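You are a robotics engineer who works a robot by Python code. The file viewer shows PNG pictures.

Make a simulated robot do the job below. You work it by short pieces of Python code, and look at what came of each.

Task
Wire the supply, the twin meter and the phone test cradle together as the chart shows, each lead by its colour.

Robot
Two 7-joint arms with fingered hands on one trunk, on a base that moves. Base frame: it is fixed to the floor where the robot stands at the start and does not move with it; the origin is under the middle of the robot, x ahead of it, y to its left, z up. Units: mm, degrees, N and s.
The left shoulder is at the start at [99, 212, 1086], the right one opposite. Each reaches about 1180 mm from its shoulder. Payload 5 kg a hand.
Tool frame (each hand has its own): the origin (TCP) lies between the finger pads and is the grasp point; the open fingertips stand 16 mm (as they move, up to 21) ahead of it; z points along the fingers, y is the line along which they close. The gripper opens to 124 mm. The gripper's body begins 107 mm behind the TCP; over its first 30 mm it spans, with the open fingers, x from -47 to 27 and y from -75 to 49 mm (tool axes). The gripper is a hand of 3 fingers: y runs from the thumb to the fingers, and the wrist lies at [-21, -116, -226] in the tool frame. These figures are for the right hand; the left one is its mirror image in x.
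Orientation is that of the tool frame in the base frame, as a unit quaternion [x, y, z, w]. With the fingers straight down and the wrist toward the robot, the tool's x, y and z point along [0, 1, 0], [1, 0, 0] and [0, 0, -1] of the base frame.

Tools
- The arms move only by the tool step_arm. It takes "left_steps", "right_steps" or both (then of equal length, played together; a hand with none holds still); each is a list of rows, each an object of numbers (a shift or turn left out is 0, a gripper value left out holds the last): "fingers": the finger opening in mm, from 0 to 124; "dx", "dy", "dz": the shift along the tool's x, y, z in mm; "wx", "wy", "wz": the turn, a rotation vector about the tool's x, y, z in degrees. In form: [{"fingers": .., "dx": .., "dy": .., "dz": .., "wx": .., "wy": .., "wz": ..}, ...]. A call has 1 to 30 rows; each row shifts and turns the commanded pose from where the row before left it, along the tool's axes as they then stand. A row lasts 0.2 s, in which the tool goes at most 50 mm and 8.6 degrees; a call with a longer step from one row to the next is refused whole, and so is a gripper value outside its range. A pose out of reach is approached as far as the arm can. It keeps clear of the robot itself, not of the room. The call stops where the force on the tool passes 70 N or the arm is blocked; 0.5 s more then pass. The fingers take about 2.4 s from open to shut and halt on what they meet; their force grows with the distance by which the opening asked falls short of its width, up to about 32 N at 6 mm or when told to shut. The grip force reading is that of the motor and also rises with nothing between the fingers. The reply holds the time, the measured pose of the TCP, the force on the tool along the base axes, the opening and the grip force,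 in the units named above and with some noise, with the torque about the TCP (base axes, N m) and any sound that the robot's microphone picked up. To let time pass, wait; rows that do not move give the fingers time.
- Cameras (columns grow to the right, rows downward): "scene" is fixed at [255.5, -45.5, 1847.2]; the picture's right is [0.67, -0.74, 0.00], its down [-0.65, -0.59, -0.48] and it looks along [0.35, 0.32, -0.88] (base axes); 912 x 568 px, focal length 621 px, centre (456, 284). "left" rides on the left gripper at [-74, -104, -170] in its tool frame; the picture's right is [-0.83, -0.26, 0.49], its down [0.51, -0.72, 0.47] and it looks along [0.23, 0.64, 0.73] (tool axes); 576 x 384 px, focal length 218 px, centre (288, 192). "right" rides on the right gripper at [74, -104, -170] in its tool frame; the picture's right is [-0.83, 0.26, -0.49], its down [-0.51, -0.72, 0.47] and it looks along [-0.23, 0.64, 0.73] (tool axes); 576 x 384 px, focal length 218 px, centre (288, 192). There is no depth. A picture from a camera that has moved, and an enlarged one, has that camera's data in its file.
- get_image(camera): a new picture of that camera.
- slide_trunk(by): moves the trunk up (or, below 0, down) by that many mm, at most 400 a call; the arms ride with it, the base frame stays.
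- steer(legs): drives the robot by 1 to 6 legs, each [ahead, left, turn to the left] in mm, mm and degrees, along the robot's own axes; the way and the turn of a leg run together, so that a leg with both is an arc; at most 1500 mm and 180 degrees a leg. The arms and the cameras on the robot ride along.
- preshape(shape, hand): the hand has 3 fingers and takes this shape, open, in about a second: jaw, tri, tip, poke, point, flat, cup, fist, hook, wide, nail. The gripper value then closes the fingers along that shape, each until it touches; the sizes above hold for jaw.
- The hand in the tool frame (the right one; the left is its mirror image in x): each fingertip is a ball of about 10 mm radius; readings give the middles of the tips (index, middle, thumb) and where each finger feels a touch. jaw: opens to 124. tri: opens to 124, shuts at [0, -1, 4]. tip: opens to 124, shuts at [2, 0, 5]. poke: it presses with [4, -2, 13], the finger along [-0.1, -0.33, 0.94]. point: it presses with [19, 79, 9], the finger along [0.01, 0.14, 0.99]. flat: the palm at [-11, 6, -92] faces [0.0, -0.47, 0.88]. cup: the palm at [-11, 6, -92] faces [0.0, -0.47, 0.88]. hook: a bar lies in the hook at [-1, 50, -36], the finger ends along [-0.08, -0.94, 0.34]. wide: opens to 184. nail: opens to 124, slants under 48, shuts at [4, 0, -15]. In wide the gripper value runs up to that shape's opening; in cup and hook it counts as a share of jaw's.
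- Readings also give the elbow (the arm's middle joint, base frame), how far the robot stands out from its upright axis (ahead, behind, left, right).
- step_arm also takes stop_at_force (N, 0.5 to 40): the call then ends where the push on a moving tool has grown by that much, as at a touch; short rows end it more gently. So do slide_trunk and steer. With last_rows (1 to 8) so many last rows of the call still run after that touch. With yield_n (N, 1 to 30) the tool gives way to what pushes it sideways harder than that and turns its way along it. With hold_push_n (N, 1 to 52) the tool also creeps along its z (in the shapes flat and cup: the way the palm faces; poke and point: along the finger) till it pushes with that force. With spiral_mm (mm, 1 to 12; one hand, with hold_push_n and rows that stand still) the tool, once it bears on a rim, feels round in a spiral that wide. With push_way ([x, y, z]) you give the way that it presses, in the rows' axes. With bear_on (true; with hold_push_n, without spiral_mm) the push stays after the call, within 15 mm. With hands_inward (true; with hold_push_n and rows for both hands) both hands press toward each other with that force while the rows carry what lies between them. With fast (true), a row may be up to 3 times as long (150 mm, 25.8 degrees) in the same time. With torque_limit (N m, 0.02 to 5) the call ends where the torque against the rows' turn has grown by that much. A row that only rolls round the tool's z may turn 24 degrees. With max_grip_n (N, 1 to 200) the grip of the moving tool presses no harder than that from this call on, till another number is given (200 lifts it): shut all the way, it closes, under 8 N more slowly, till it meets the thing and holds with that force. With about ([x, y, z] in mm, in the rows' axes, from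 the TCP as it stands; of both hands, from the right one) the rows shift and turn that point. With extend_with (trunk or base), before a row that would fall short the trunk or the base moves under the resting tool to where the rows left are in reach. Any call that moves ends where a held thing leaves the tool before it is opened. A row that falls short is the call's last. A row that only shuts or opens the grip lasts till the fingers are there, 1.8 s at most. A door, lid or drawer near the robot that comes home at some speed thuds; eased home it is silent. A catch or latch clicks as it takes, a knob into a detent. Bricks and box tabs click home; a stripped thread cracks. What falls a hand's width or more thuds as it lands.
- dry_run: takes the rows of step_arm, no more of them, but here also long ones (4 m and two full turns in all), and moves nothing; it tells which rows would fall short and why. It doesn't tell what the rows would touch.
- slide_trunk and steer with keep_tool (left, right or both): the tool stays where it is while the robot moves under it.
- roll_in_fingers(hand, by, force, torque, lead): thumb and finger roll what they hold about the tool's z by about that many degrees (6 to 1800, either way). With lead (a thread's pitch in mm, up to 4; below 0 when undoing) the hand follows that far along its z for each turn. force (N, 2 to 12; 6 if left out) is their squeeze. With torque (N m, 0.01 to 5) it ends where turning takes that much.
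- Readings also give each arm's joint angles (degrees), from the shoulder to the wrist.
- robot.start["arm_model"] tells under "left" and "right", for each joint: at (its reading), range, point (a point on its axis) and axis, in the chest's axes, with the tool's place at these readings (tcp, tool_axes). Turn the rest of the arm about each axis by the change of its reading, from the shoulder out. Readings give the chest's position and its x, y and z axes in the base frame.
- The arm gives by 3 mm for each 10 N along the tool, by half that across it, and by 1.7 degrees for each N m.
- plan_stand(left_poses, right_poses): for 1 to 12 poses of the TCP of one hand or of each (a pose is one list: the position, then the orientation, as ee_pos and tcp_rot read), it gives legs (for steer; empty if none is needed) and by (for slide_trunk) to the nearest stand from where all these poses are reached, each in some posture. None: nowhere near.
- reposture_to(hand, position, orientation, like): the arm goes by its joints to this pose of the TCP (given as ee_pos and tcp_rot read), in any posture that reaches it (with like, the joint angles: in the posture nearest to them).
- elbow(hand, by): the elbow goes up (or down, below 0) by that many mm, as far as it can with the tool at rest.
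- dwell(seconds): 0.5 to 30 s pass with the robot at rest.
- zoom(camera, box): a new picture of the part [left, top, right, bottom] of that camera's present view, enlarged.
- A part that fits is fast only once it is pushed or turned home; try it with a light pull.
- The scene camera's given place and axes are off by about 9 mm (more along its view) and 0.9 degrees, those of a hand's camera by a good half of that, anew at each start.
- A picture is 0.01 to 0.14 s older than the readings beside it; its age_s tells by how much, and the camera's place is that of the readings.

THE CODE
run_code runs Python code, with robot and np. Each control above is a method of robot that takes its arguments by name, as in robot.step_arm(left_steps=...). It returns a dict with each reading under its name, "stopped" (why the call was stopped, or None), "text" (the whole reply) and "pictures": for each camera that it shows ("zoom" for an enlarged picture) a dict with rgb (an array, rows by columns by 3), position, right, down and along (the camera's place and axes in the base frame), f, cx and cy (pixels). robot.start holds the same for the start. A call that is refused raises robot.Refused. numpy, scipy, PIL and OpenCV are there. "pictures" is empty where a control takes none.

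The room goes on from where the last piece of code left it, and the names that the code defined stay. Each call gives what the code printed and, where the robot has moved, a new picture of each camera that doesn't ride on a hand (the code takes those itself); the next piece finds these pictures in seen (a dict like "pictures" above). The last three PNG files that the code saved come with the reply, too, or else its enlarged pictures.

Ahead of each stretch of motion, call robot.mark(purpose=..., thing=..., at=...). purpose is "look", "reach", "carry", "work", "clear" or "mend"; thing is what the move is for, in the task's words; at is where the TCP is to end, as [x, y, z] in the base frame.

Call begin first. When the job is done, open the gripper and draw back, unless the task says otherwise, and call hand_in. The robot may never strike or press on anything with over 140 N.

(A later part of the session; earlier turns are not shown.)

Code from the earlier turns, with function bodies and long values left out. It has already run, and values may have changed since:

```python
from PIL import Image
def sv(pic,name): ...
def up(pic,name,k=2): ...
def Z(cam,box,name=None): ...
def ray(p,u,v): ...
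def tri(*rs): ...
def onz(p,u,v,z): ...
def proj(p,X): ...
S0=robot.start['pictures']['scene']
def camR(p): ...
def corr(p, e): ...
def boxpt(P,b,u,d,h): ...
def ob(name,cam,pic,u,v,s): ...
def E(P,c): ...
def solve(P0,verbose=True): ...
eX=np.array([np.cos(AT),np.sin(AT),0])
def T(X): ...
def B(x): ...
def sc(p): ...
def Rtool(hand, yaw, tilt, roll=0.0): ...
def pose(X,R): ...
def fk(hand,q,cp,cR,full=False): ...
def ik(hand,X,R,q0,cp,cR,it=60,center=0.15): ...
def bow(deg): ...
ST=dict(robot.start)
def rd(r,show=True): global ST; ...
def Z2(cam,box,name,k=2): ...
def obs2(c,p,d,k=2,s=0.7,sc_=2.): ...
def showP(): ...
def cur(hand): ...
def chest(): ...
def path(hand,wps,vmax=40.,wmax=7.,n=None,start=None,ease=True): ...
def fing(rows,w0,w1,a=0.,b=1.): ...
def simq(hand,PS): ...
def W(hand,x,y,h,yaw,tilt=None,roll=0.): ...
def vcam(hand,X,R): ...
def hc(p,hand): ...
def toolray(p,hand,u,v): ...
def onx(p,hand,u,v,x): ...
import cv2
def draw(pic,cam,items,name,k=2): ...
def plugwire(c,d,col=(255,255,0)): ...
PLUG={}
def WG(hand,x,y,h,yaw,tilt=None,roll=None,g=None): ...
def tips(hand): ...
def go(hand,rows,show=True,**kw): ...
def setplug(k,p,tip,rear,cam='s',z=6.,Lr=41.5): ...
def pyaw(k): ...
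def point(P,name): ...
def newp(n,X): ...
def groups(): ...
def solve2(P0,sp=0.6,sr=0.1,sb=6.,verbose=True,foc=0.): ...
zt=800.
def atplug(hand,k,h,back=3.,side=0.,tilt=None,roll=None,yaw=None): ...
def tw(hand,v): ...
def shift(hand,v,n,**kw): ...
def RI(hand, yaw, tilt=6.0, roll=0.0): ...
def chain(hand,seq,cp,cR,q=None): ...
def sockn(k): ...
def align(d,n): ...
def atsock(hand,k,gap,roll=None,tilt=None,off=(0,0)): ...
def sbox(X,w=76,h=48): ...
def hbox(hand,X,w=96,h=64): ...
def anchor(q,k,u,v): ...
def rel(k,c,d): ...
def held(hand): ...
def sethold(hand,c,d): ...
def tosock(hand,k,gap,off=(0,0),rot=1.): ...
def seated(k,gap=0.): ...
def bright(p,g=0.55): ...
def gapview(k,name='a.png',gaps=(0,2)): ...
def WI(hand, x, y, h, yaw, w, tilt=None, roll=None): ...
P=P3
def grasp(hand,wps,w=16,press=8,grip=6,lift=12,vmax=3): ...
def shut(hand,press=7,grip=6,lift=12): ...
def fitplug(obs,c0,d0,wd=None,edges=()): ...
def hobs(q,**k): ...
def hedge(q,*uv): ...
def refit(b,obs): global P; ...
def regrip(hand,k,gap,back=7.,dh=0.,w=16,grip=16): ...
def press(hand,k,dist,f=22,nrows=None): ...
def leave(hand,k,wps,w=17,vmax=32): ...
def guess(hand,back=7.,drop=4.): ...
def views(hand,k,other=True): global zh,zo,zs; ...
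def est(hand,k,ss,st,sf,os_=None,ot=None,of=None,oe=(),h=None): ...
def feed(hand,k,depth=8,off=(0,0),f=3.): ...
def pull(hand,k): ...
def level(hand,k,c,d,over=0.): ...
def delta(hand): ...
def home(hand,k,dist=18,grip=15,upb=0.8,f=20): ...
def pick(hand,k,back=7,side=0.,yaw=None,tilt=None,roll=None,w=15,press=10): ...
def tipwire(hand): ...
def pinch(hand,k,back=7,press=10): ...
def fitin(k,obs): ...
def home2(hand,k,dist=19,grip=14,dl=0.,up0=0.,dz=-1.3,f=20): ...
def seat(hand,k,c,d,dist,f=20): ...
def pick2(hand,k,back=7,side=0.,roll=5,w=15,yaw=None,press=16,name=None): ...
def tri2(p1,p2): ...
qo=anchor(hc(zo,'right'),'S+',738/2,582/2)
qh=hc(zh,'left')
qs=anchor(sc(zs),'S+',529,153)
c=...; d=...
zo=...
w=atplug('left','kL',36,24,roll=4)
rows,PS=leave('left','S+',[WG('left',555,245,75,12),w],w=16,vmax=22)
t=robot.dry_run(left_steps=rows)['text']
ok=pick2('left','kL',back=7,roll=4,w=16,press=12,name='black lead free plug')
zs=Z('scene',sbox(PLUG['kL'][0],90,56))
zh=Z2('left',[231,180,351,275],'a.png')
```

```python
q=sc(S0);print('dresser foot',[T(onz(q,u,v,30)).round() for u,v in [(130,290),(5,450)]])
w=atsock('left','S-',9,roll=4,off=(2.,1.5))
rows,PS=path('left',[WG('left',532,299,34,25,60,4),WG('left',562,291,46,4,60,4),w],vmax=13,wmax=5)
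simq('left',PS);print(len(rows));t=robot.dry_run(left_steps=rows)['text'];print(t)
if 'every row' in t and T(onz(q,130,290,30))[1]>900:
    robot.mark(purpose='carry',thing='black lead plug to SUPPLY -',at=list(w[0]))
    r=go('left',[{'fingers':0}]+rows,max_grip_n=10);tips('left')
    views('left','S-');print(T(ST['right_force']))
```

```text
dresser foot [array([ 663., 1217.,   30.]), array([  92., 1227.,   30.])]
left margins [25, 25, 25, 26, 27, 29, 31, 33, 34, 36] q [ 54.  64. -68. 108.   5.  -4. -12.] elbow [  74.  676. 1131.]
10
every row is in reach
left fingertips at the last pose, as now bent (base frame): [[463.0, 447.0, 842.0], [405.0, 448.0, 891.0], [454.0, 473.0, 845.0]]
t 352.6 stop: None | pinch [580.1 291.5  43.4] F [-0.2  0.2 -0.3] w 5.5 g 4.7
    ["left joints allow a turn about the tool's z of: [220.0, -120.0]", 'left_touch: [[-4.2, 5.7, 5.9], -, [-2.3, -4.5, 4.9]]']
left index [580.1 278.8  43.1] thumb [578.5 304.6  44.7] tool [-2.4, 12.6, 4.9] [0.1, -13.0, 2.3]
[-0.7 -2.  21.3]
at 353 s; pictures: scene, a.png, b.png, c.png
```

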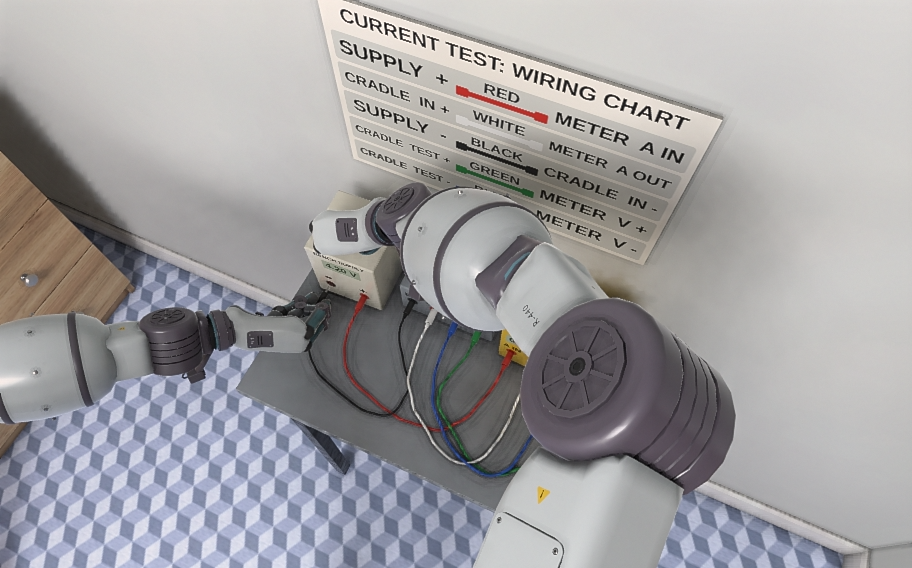

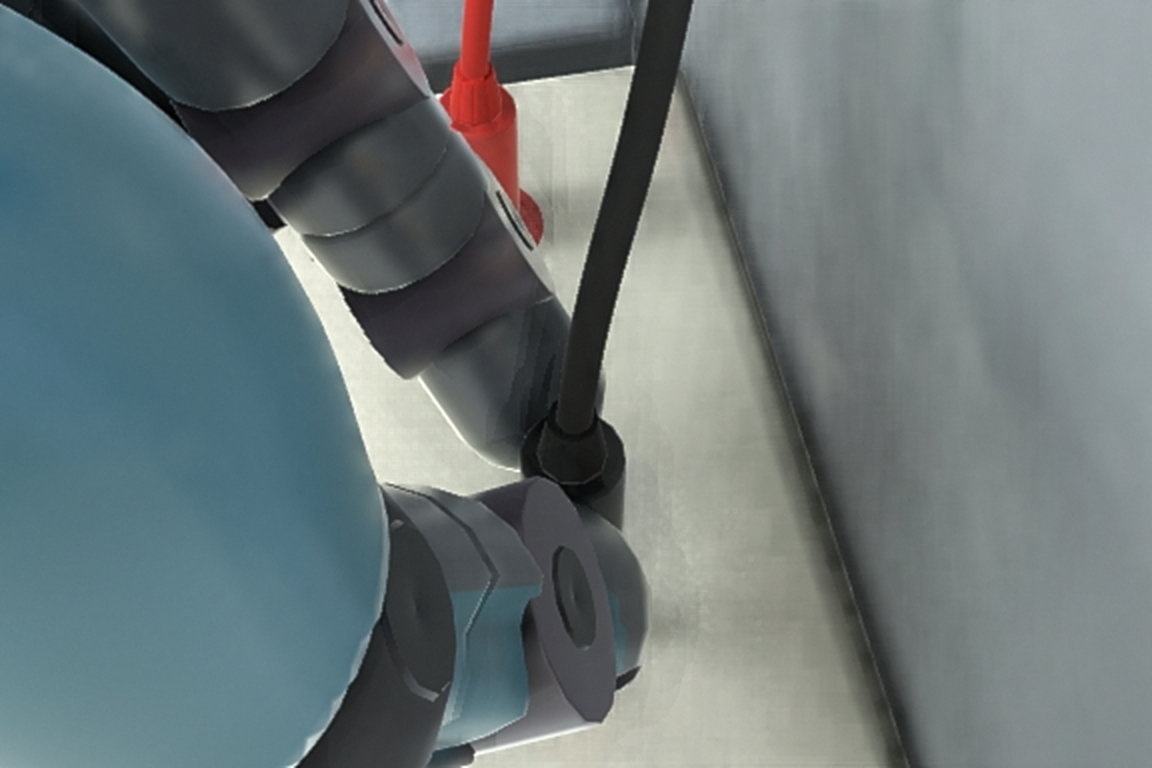

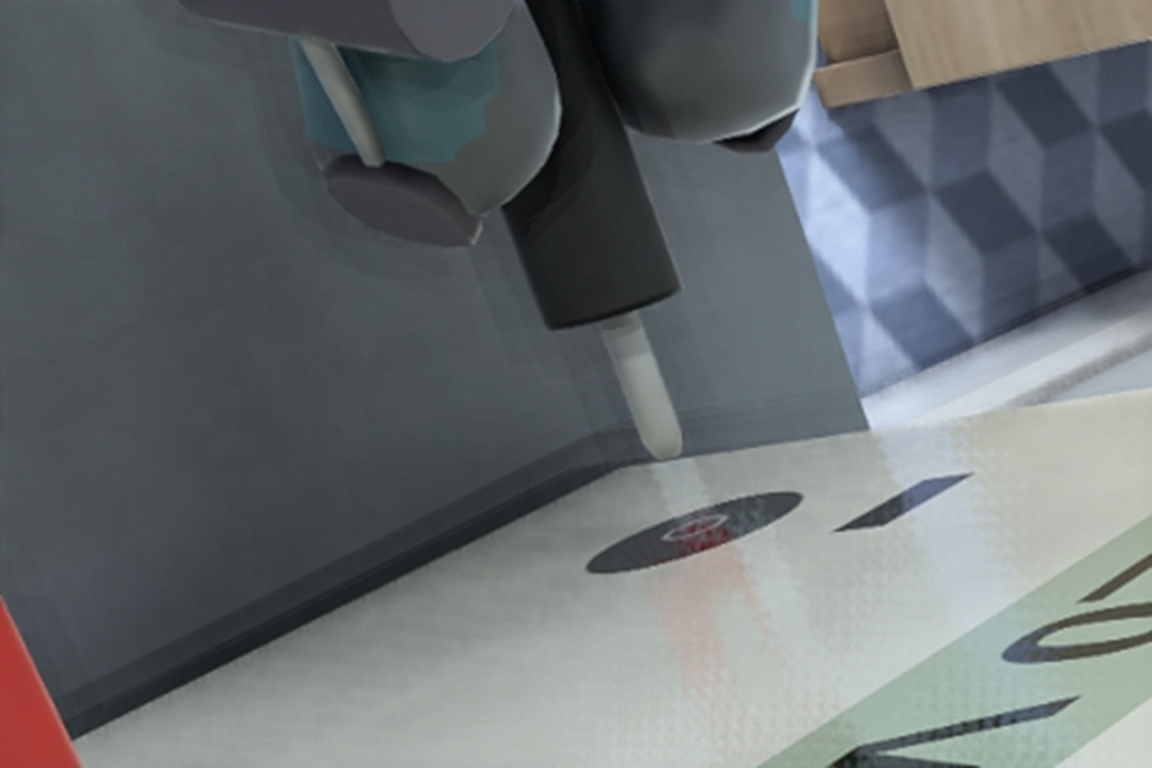

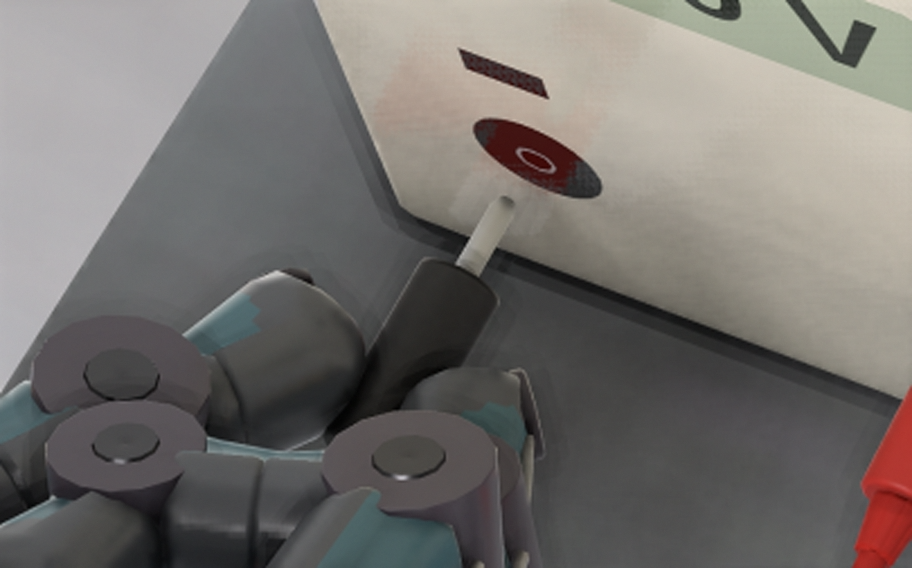

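```python
c,d=est('left','S-',(536,161),(508,198),(458,282),(695,527),(668,457),(616,307),h=dict(end=(576,421),rear=(573,459)))
t_=c+27.5*d-point(P,'S-')
if np.linalg.norm(t_-sockn('S-')*(t_@sockn('S-')))<4.5:
    r=feed('left','S-',depth=11.5,f=7)
    views('left','S-');print(T(ST['right_force']))
```

```text
anchor px [-2.5  3.9] mm [-0.3  0.5]
anchor px [-9.2  1. ] mm [-1.7  0.2]
plug centre [589.6 289.7  39.1] tip [617.1 289.1  38.8] yaw -1.2 pitch -0.6 res [ 0.1  1.2 -0.1 -0.4  0.3  0.   0.7  0.7  0.1 -0.3  0.4 -0.5]
tip gap 6.3 left 1.2 up -1.2 | yaw -2.2 pitch -0.6
t 354.8 stop: None | pinch [595.8 288.8  45.1] F [-4.   0.5  0. ] w 4.3 g 10.1
    ["left joints allow a turn about the tool's z of: [220.0, -120.0]", 'left_touch: [[-4.4, 6.3, 6.6], -, [-2.6, -5.4, 4.8]]']
left index [597.7 275.8  42.8] thumb [594.2 300.6  46. ] tool [-3.4, 12.9, 7.1] [-0.2, -11.8, 2.9]
tip gap -9.5 left -0.5 up 0.8 | yaw -0.2 pitch -0.2
[ 0.3 -1.8 20.4]
at 355 s; pictures: scene, a.png, b.png, c.png
```

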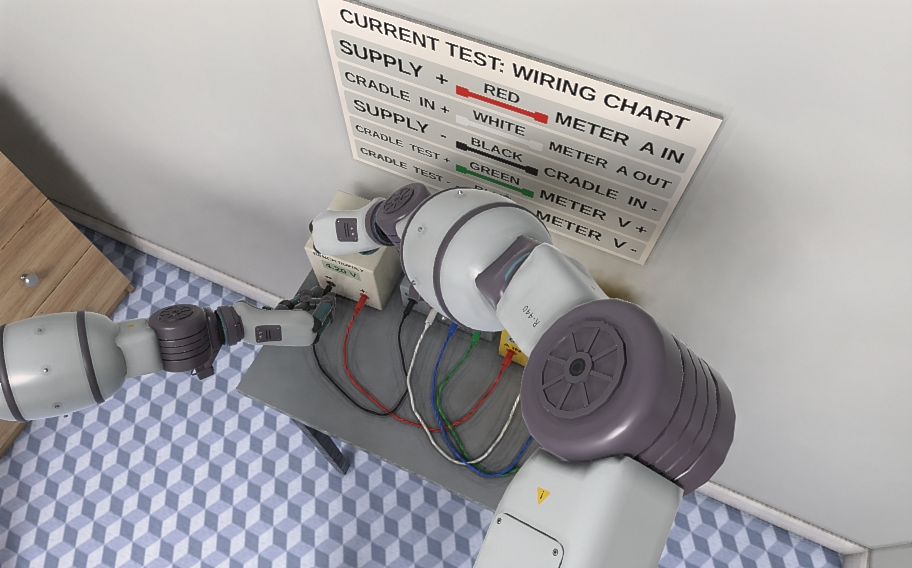

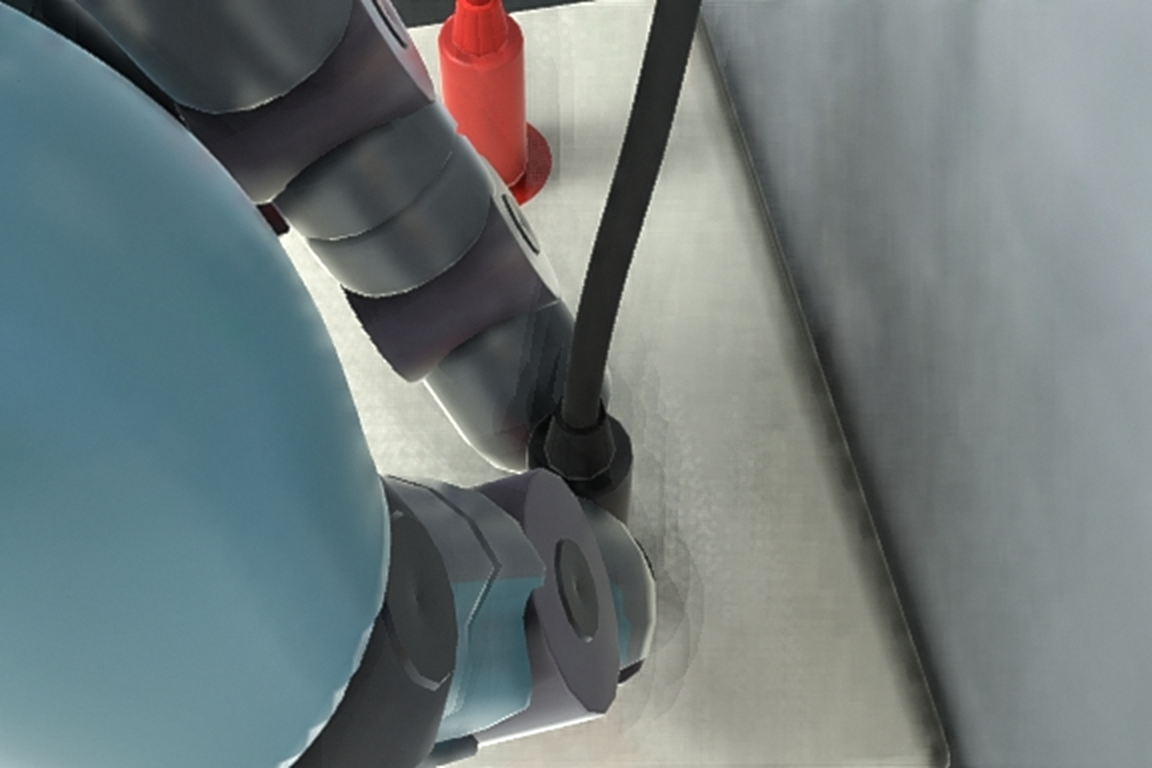

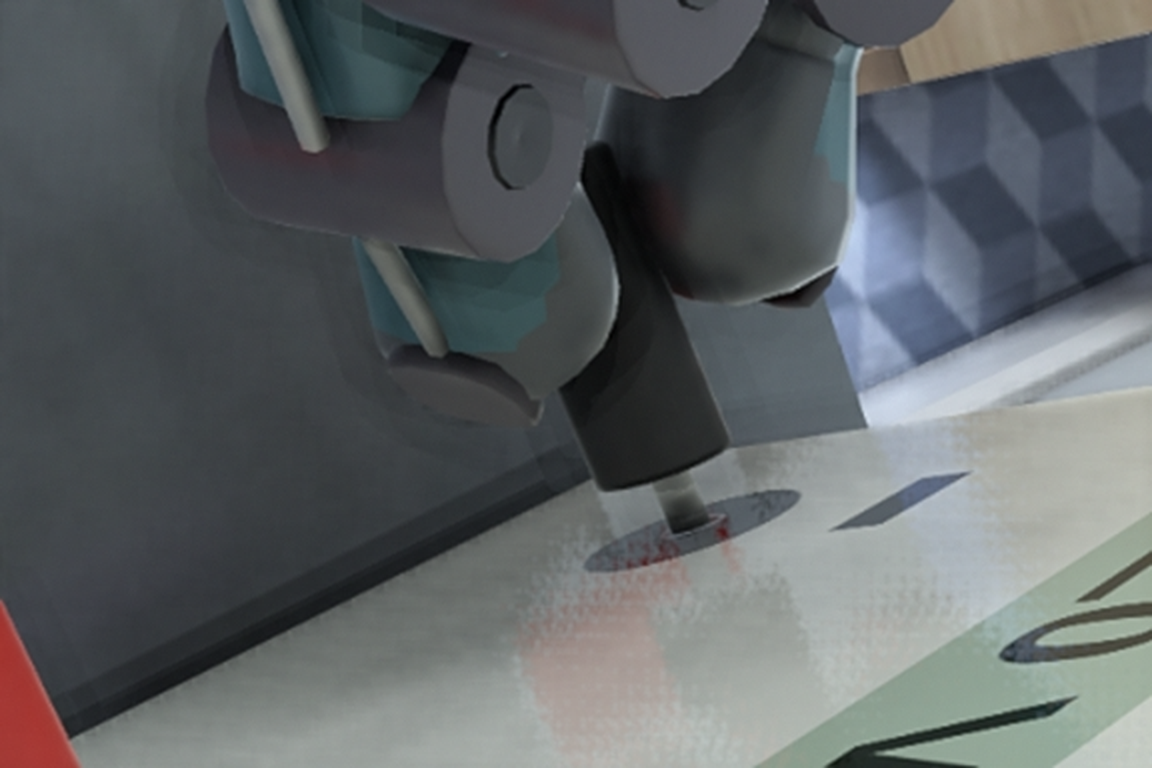

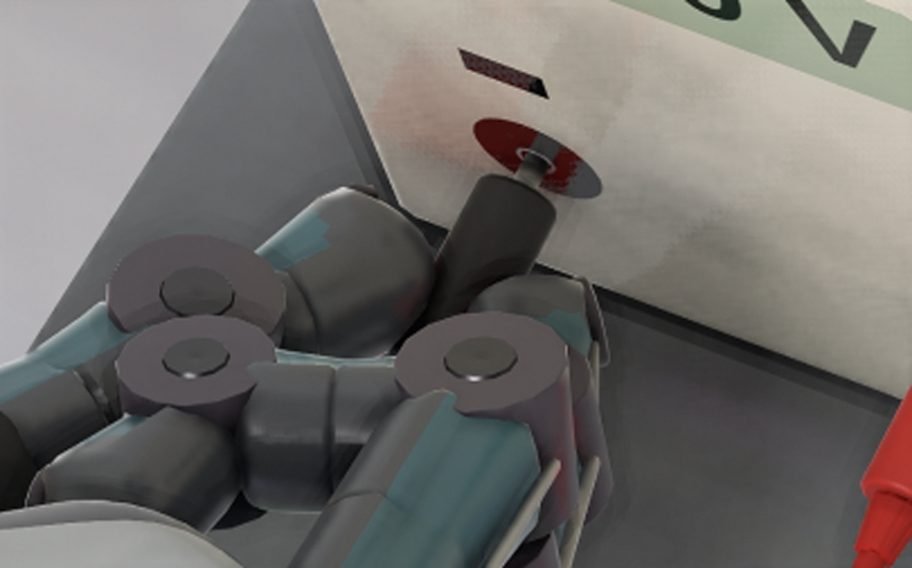

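```python
robot.mark(purpose='work',thing='black plug in SUPPLY -, grip at its middle for the push',at=list(B([596.5,288.6,zt+38.8])))
r=go('left',[{'fingers':16}]+shift('left',[-1.5,0.,-5.5],2,fingers=16)+[{'fingers':0}],max_grip_n=16);tips('left')
views('left','S-')
```

```text
t 358.7 stop: None | pinch [596.8 287.8  40.4] F [ 2.1  0.3 -0.6] w 7.0 g 15.6
    ["left joints allow a turn about the tool's z of: [220.0, -120.0]", 'left_touch: [[-1.8, 5.4, 5.0], -, [-1.3, -7.0, 4.1]]']
left index [597.5 275.6  39.6] thumb [594.9 302.3  40.8] tool [-2.6, 12.2, 5.2] [-0.5, -14.5, 2.8]
at 359 s; pictures: scene, a.png, b.png, c.png
```

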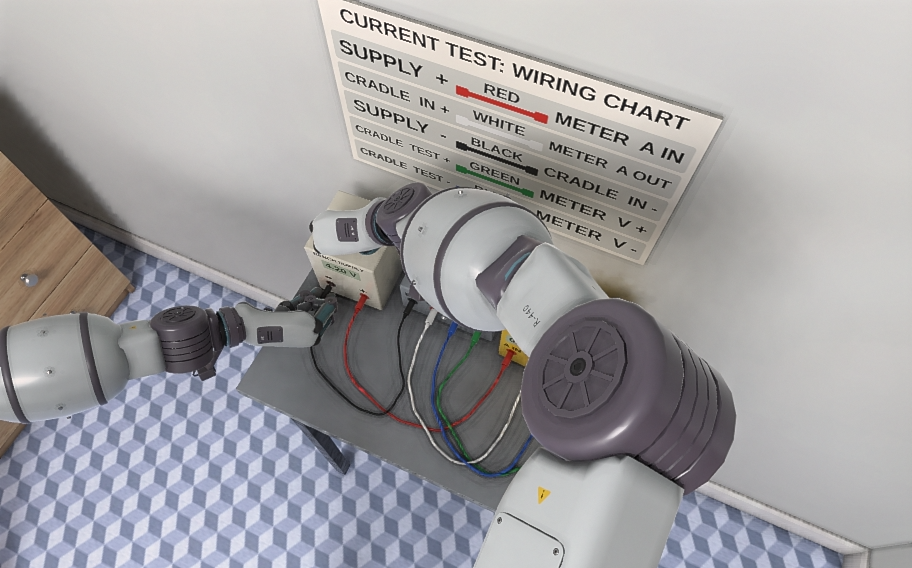

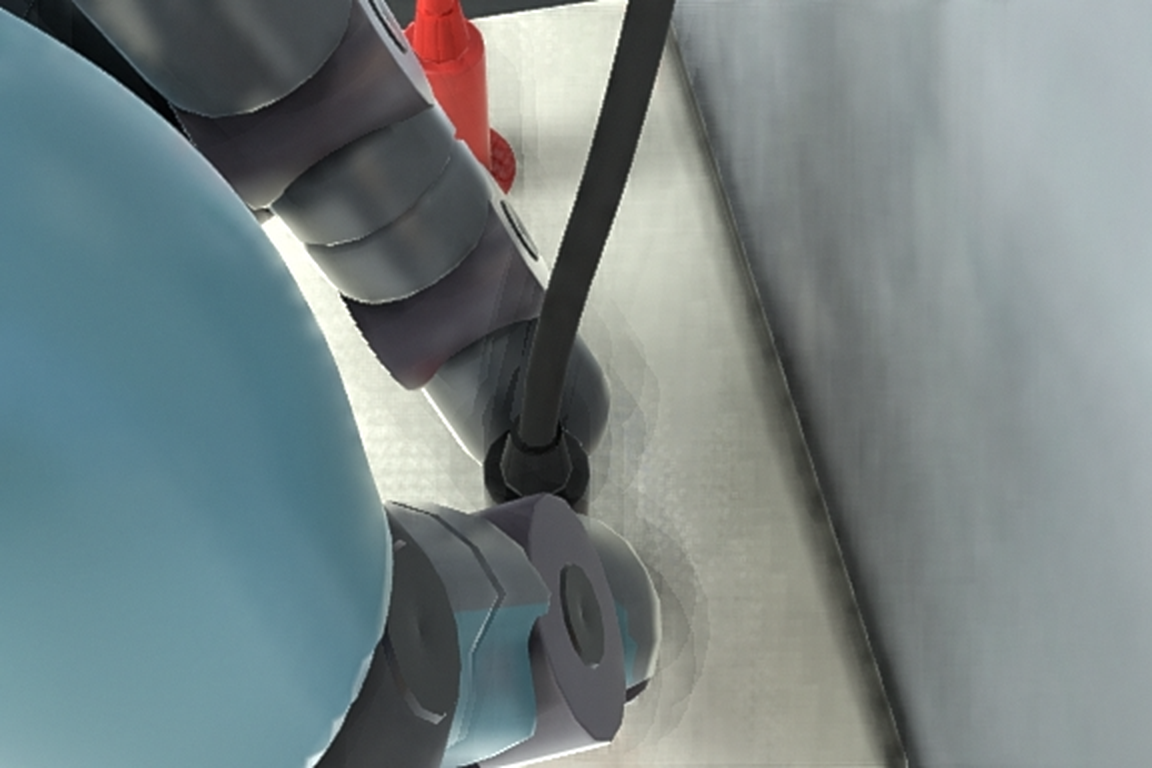

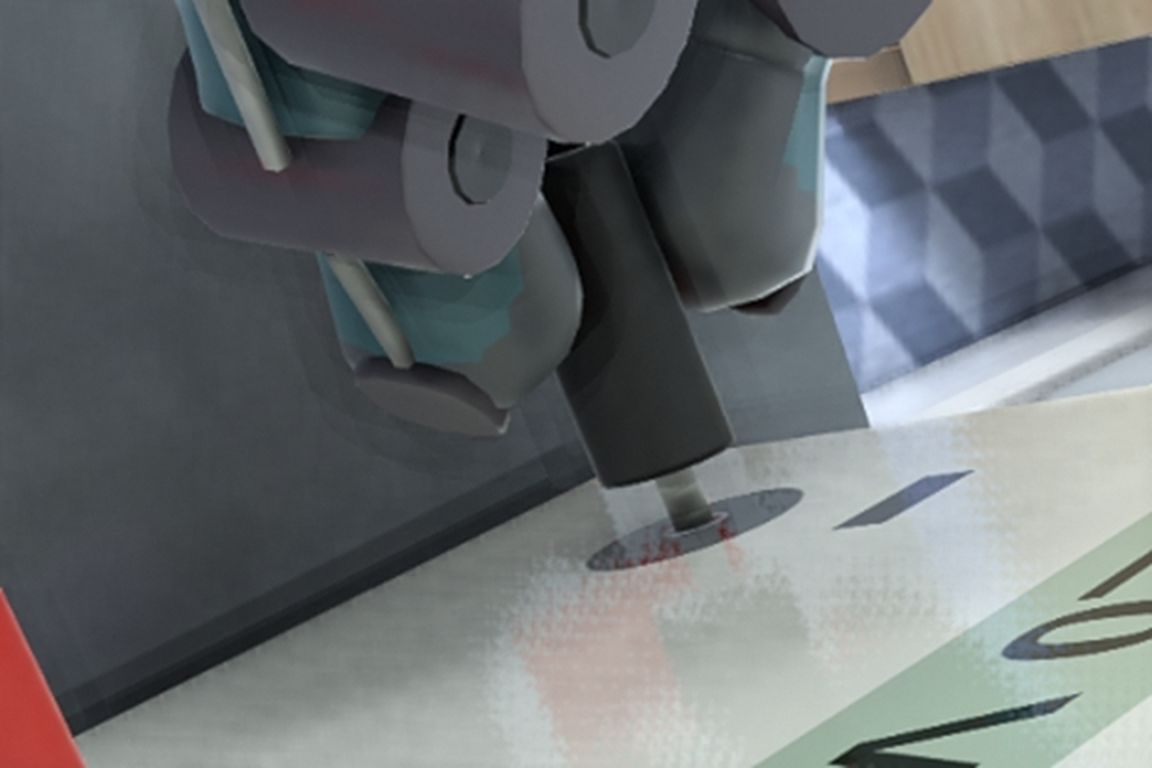

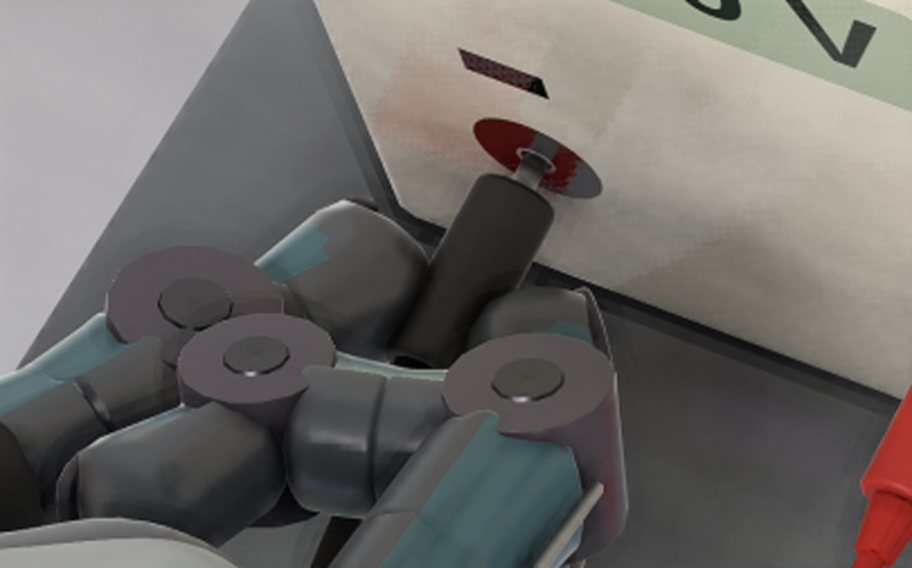

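```python
qo=anchor(hc(zo,'right'),'S-',695/2,525/2);qh=hc(zh,'left');qs=anchor(sc(zs),'S-',536,161)
c,d=fitin('S-',[(qo,'front',669/2,464/2,2),(qs,'front',515,197,3),(qh,'end',540/2,437/2,3),(qh,'rear',536/2,474/2,3)])
sethold('left',c,d)
if abs(d[2])<0.15:
    ok=seat('left','S-',c,d,15);print(ok)
    zo=Z2('right',hbox('right',point(P,'S-')-15*eX,78,52),'b.png');print(T(ST['right_force']))
```

```text
anchor px [-6.  -4.9] mm [-1.1 -0.9]
anchor px [-2.5  3.9] mm [-0.3  0.5]
gap 5.8 res [ 1.  -0.4 -0.3 -0.4 -0.1 -0.   0.4 -0.5]
tip gap -7.7 left -0.3 up 0.1 | yaw -2.7 pitch 1.2
[603.6 288.7  39.5]
t 361.0 stop: None | pinch [604.5 286.2  39.8] F [-15.9   1.2   1.4] w 7.4 g 15.9
    ["left joints allow a turn about the tool's z of: [230.0, -110.0]", 'heard: snap', 'left_touch: [[-2.4, 4.0, 4.6], -, [-1.7, -7.2, 2.8]]']
left index [604.3 275.1  38.8] thumb [601.7 300.9  39.7] tool [-3.4, 11.0, 4.2] [-1.0, -14.9, 3.0]
t 362.2 stop: None | pinch [602.8 288.2  38.6] F [ 4.5 -1.8  0.7] w 6.8 g 16.1
    ["left joints allow a turn about the tool's z of: [230.0, -110.0]", 'left_mean force: [3.88, 0.47, -0.09]', 'left_touch: [[-2.4, 4.5, 5.0], -, [-1.5, -6.7, 2.7]]']
True
[-1.1 -2.1 19.8]
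at 362 s; pictures: scene, c.png, b.png
```

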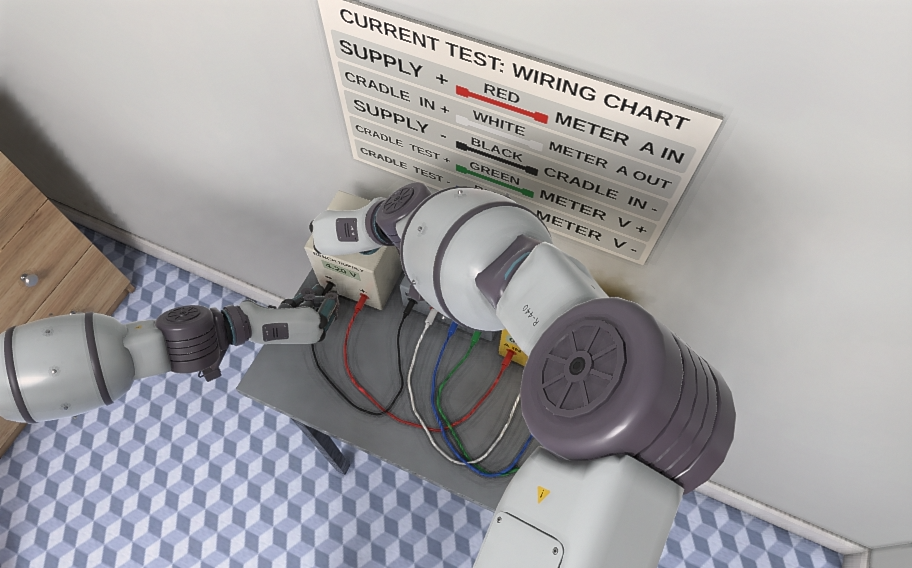

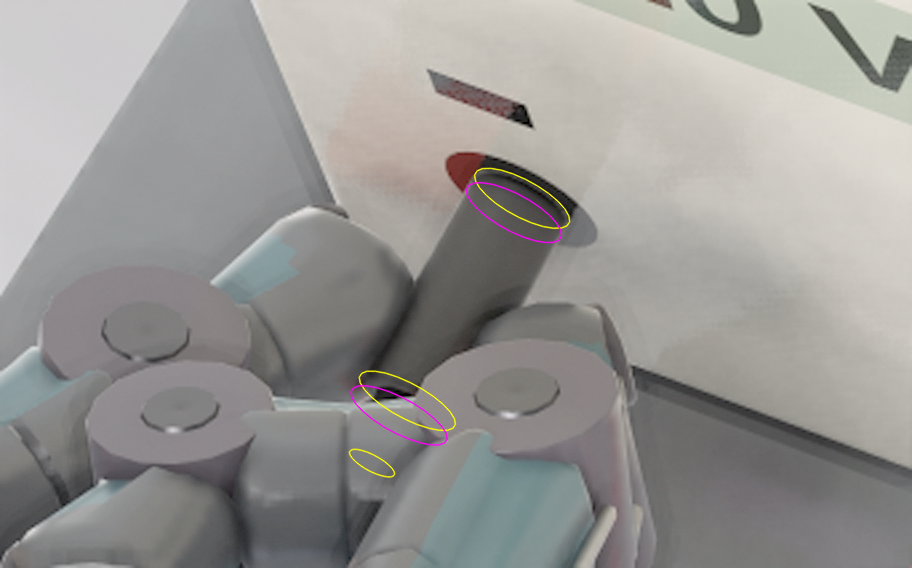

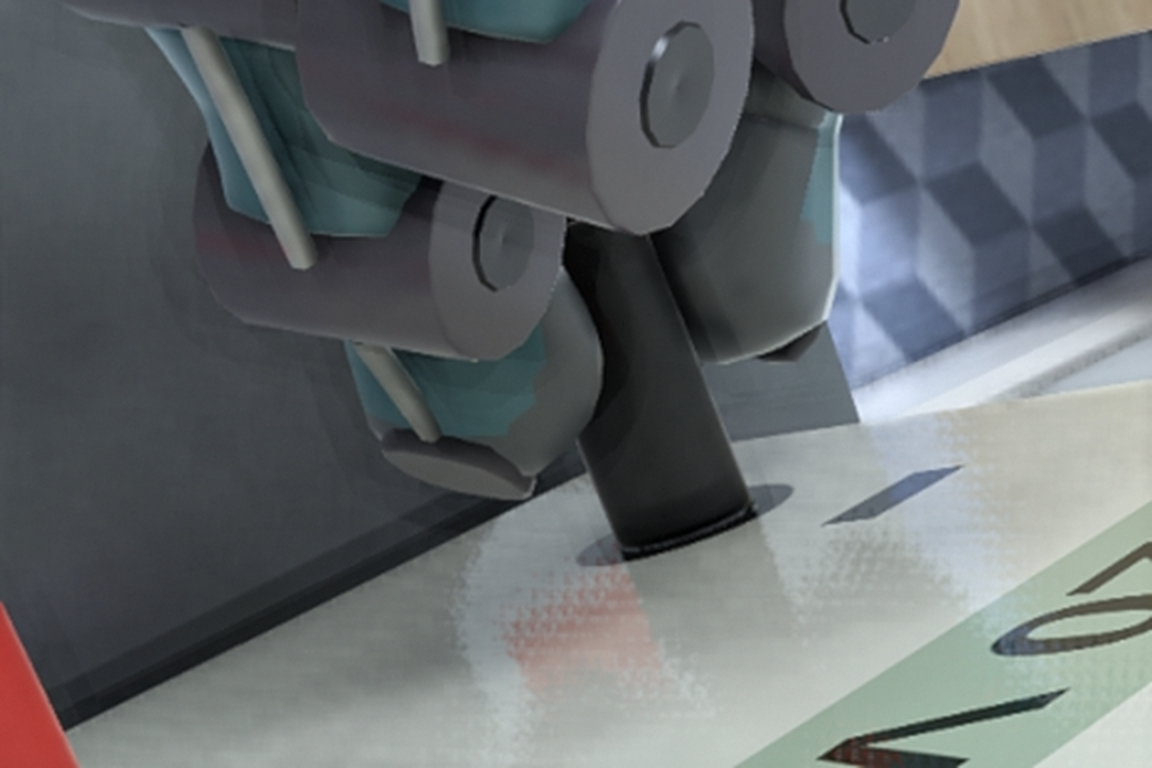

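```python
X,R=cur('left');wl=WG('left',470,350,190,5,55,3)
rowsL,PSL=path('left',[(X+B([-10,0,24]),R),WG('left',545,305,125,2,58,3),wl],vmax=17,wmax=4);fing(rowsL,17,90,0.3,0.9);simq('left',PSL)
X,R=cur('right');wr=WG('right',480,-230,230,15,52,0)
rowsR,PSR=path('right',[(X+B([0,0,35]),R),WG('right',600,100,235,22,42,0),wr],vmax=40,wmax=5);fing(rowsR,44,90,0.25,0.8);simq('right',PSR)
N=max(len(rowsL),len(rowsR));rowsL+=[{}]*(N-len(rowsL));rowsR+=[{}]*(N-len(rowsR))
t=robot.dry_run(left_steps=rowsL,right_steps=rowsR)['text'];print(N,t)
if 'every row' in t:
    robot.mark(purpose='clear',thing='black plug and supply, both hands drawn back',at=list(wl[0]))
    go('left',[{'fingers':17}],show=False)
    r=rd(robot.step_arm(left_steps=rowsL,right_steps=rowsR));print([l for l in r['text'].split('\n') if 'heard' in l or 'touch' in l])
    Z('scene',[290,235,450,335],'a.png');Z('scene',[390,265,550,365],'b.png');Z('scene',[480,320,640,420],'c.png')
```

```text
left margins [36, 35, 33, 32, 30, 28, 26, 25, 23, 21, 19, 17, 16, 15, 14, 13] q [ 68.  87. -76. 131.  24. -10. -16.] elbow [ -25.  736. 1285.]
right margins [11, 12, 13, 13, 13, 13, 12, 11, 10, 8, 6, 4, 1, -1, -1, 0, 4, 12] q [ 135.   84. -135.  125.  -50.   20.   59.] elbow [  10. -636. 1327.]
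18 every row is in reach
left fingertips at the last pose, as now bent (base frame): [[336.0, 469.0, 990.0], [281.0, 463.0, 1045.0], [327.0, 494.0, 993.0]]
right fingertips at the last pose, as now bent (base frame): [[512.0, -37.0, 1026.0], [498.0, -89.0, 1076.0], [547.0, -92.0, 1028.0]]
t 369.5 stopped: None
  left T [465.7 348.7 994.3] F [0.6 0.1 0. ] w 88.7 g 0.1 q [ 70.  87. -77. 132.  24. -10. -14.]
  right T [ 476.5 -230.5 1029.4] F [ 0.3 -0.1  1.2] w 88.6 g 0.1 q [ 140.   83. -142.  125.  -50.   19.   59.]
[]
at 370 s; pictures: scene, a.png, b.png, c.png
```

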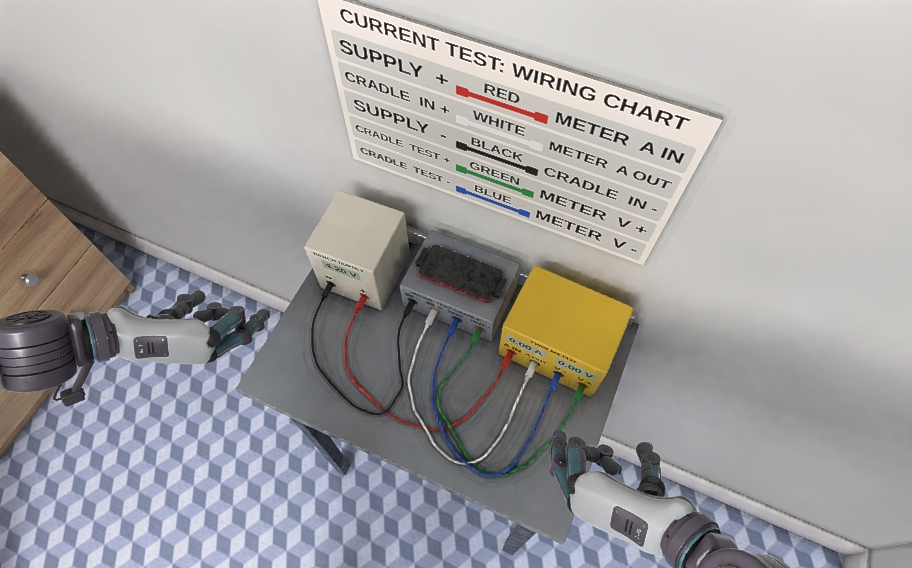

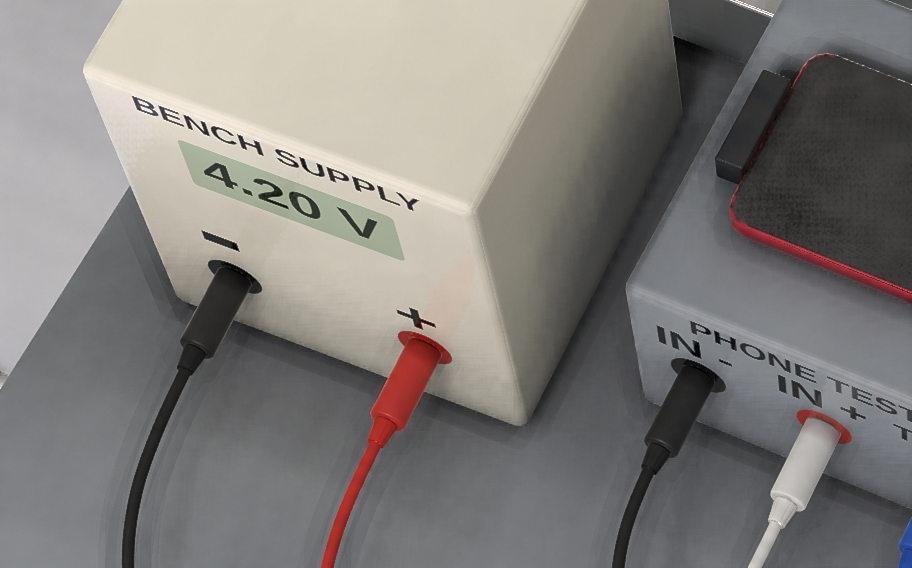

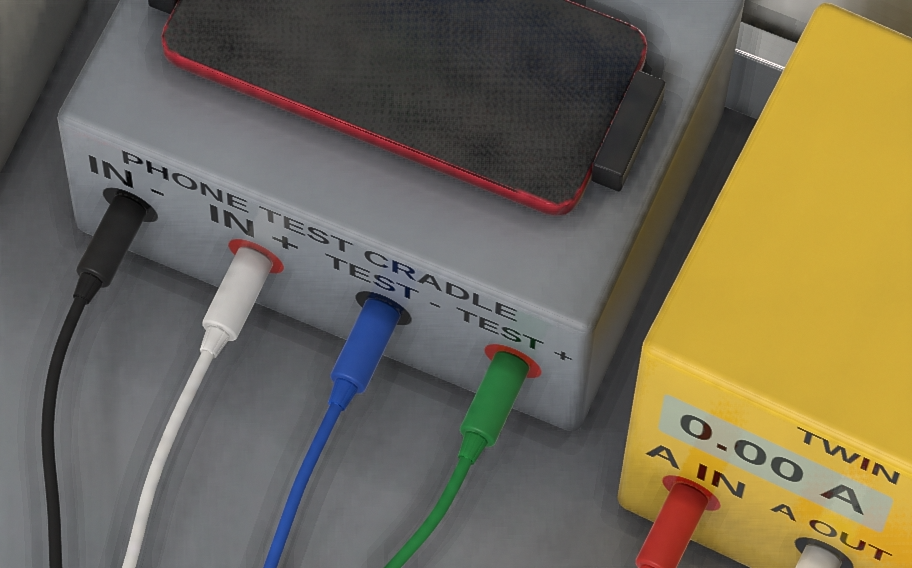

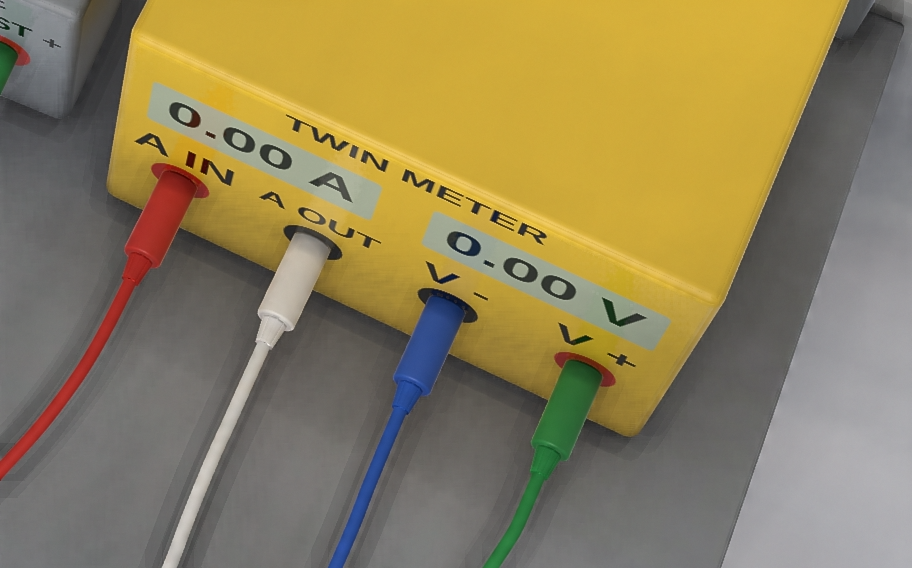

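```python
tiles=[]
for k in ['S-','S+','IN-','IN+','T-','T+','AIN','AOUT','V-','V+']:
    p=gapview(k,'t.png',gaps=(0,3));im=np.array(Image.open('t.png'))[40:500,280:680].copy()
    cv2.putText(im,k,(8,30),cv2.FONT_HERSHEY_SIMPLEX,1,(0,0,255),2);tiles.append(im)
Image.fromarray(np.vstack([np.hstack(tiles[:3]),np.hstack(tiles[3:6])])).save('a.png')
Image.fromarray(np.vstack([np.hstack(tiles[6:8]),np.hstack(tiles[8:])])).save('b.png')
Z('scene',[290,270,620,485],'c.png')
```

```text
at 370 s; pictures: a.png, b.png, c.png
```

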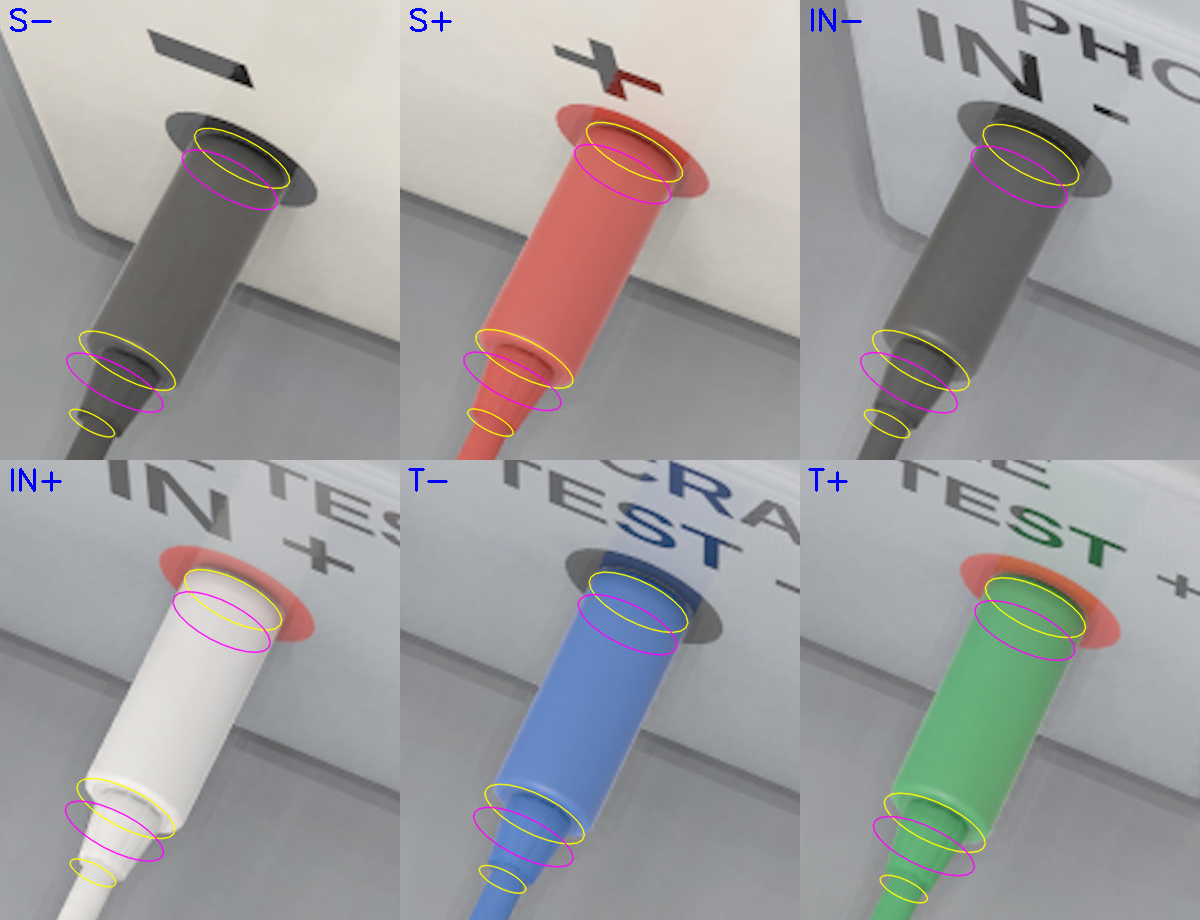

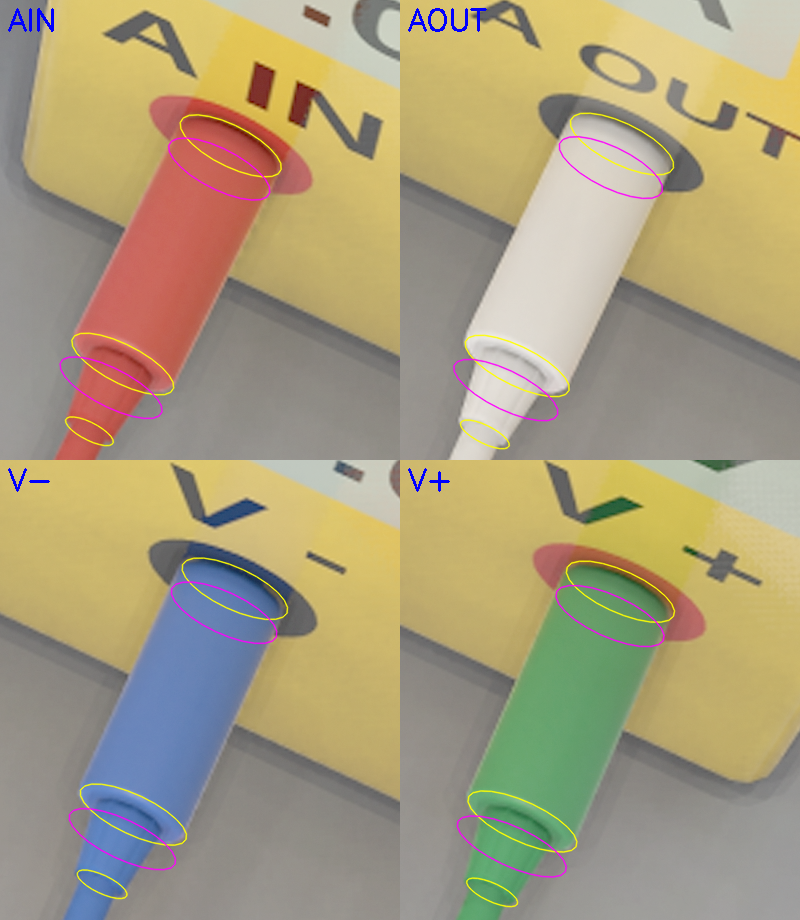

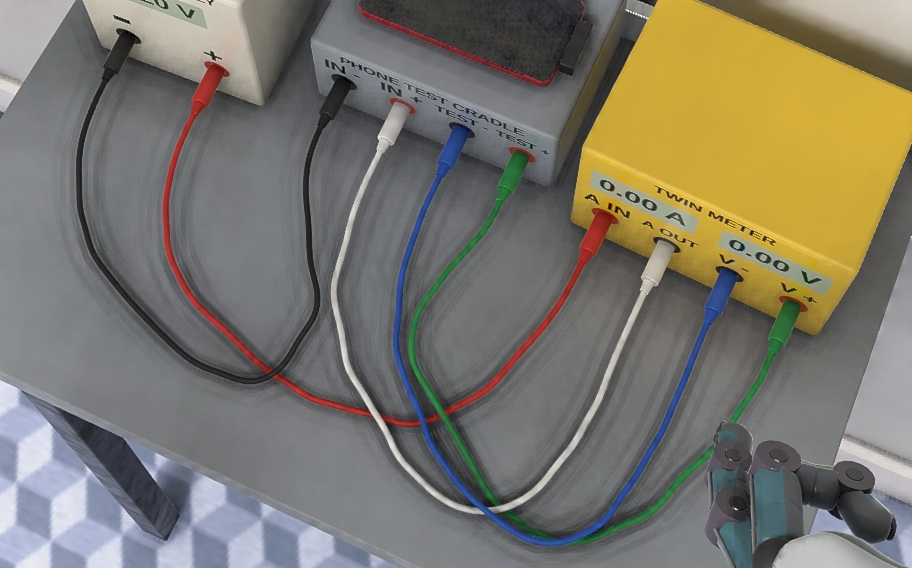

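Request:
hand_in()

```text
Handed in.
```

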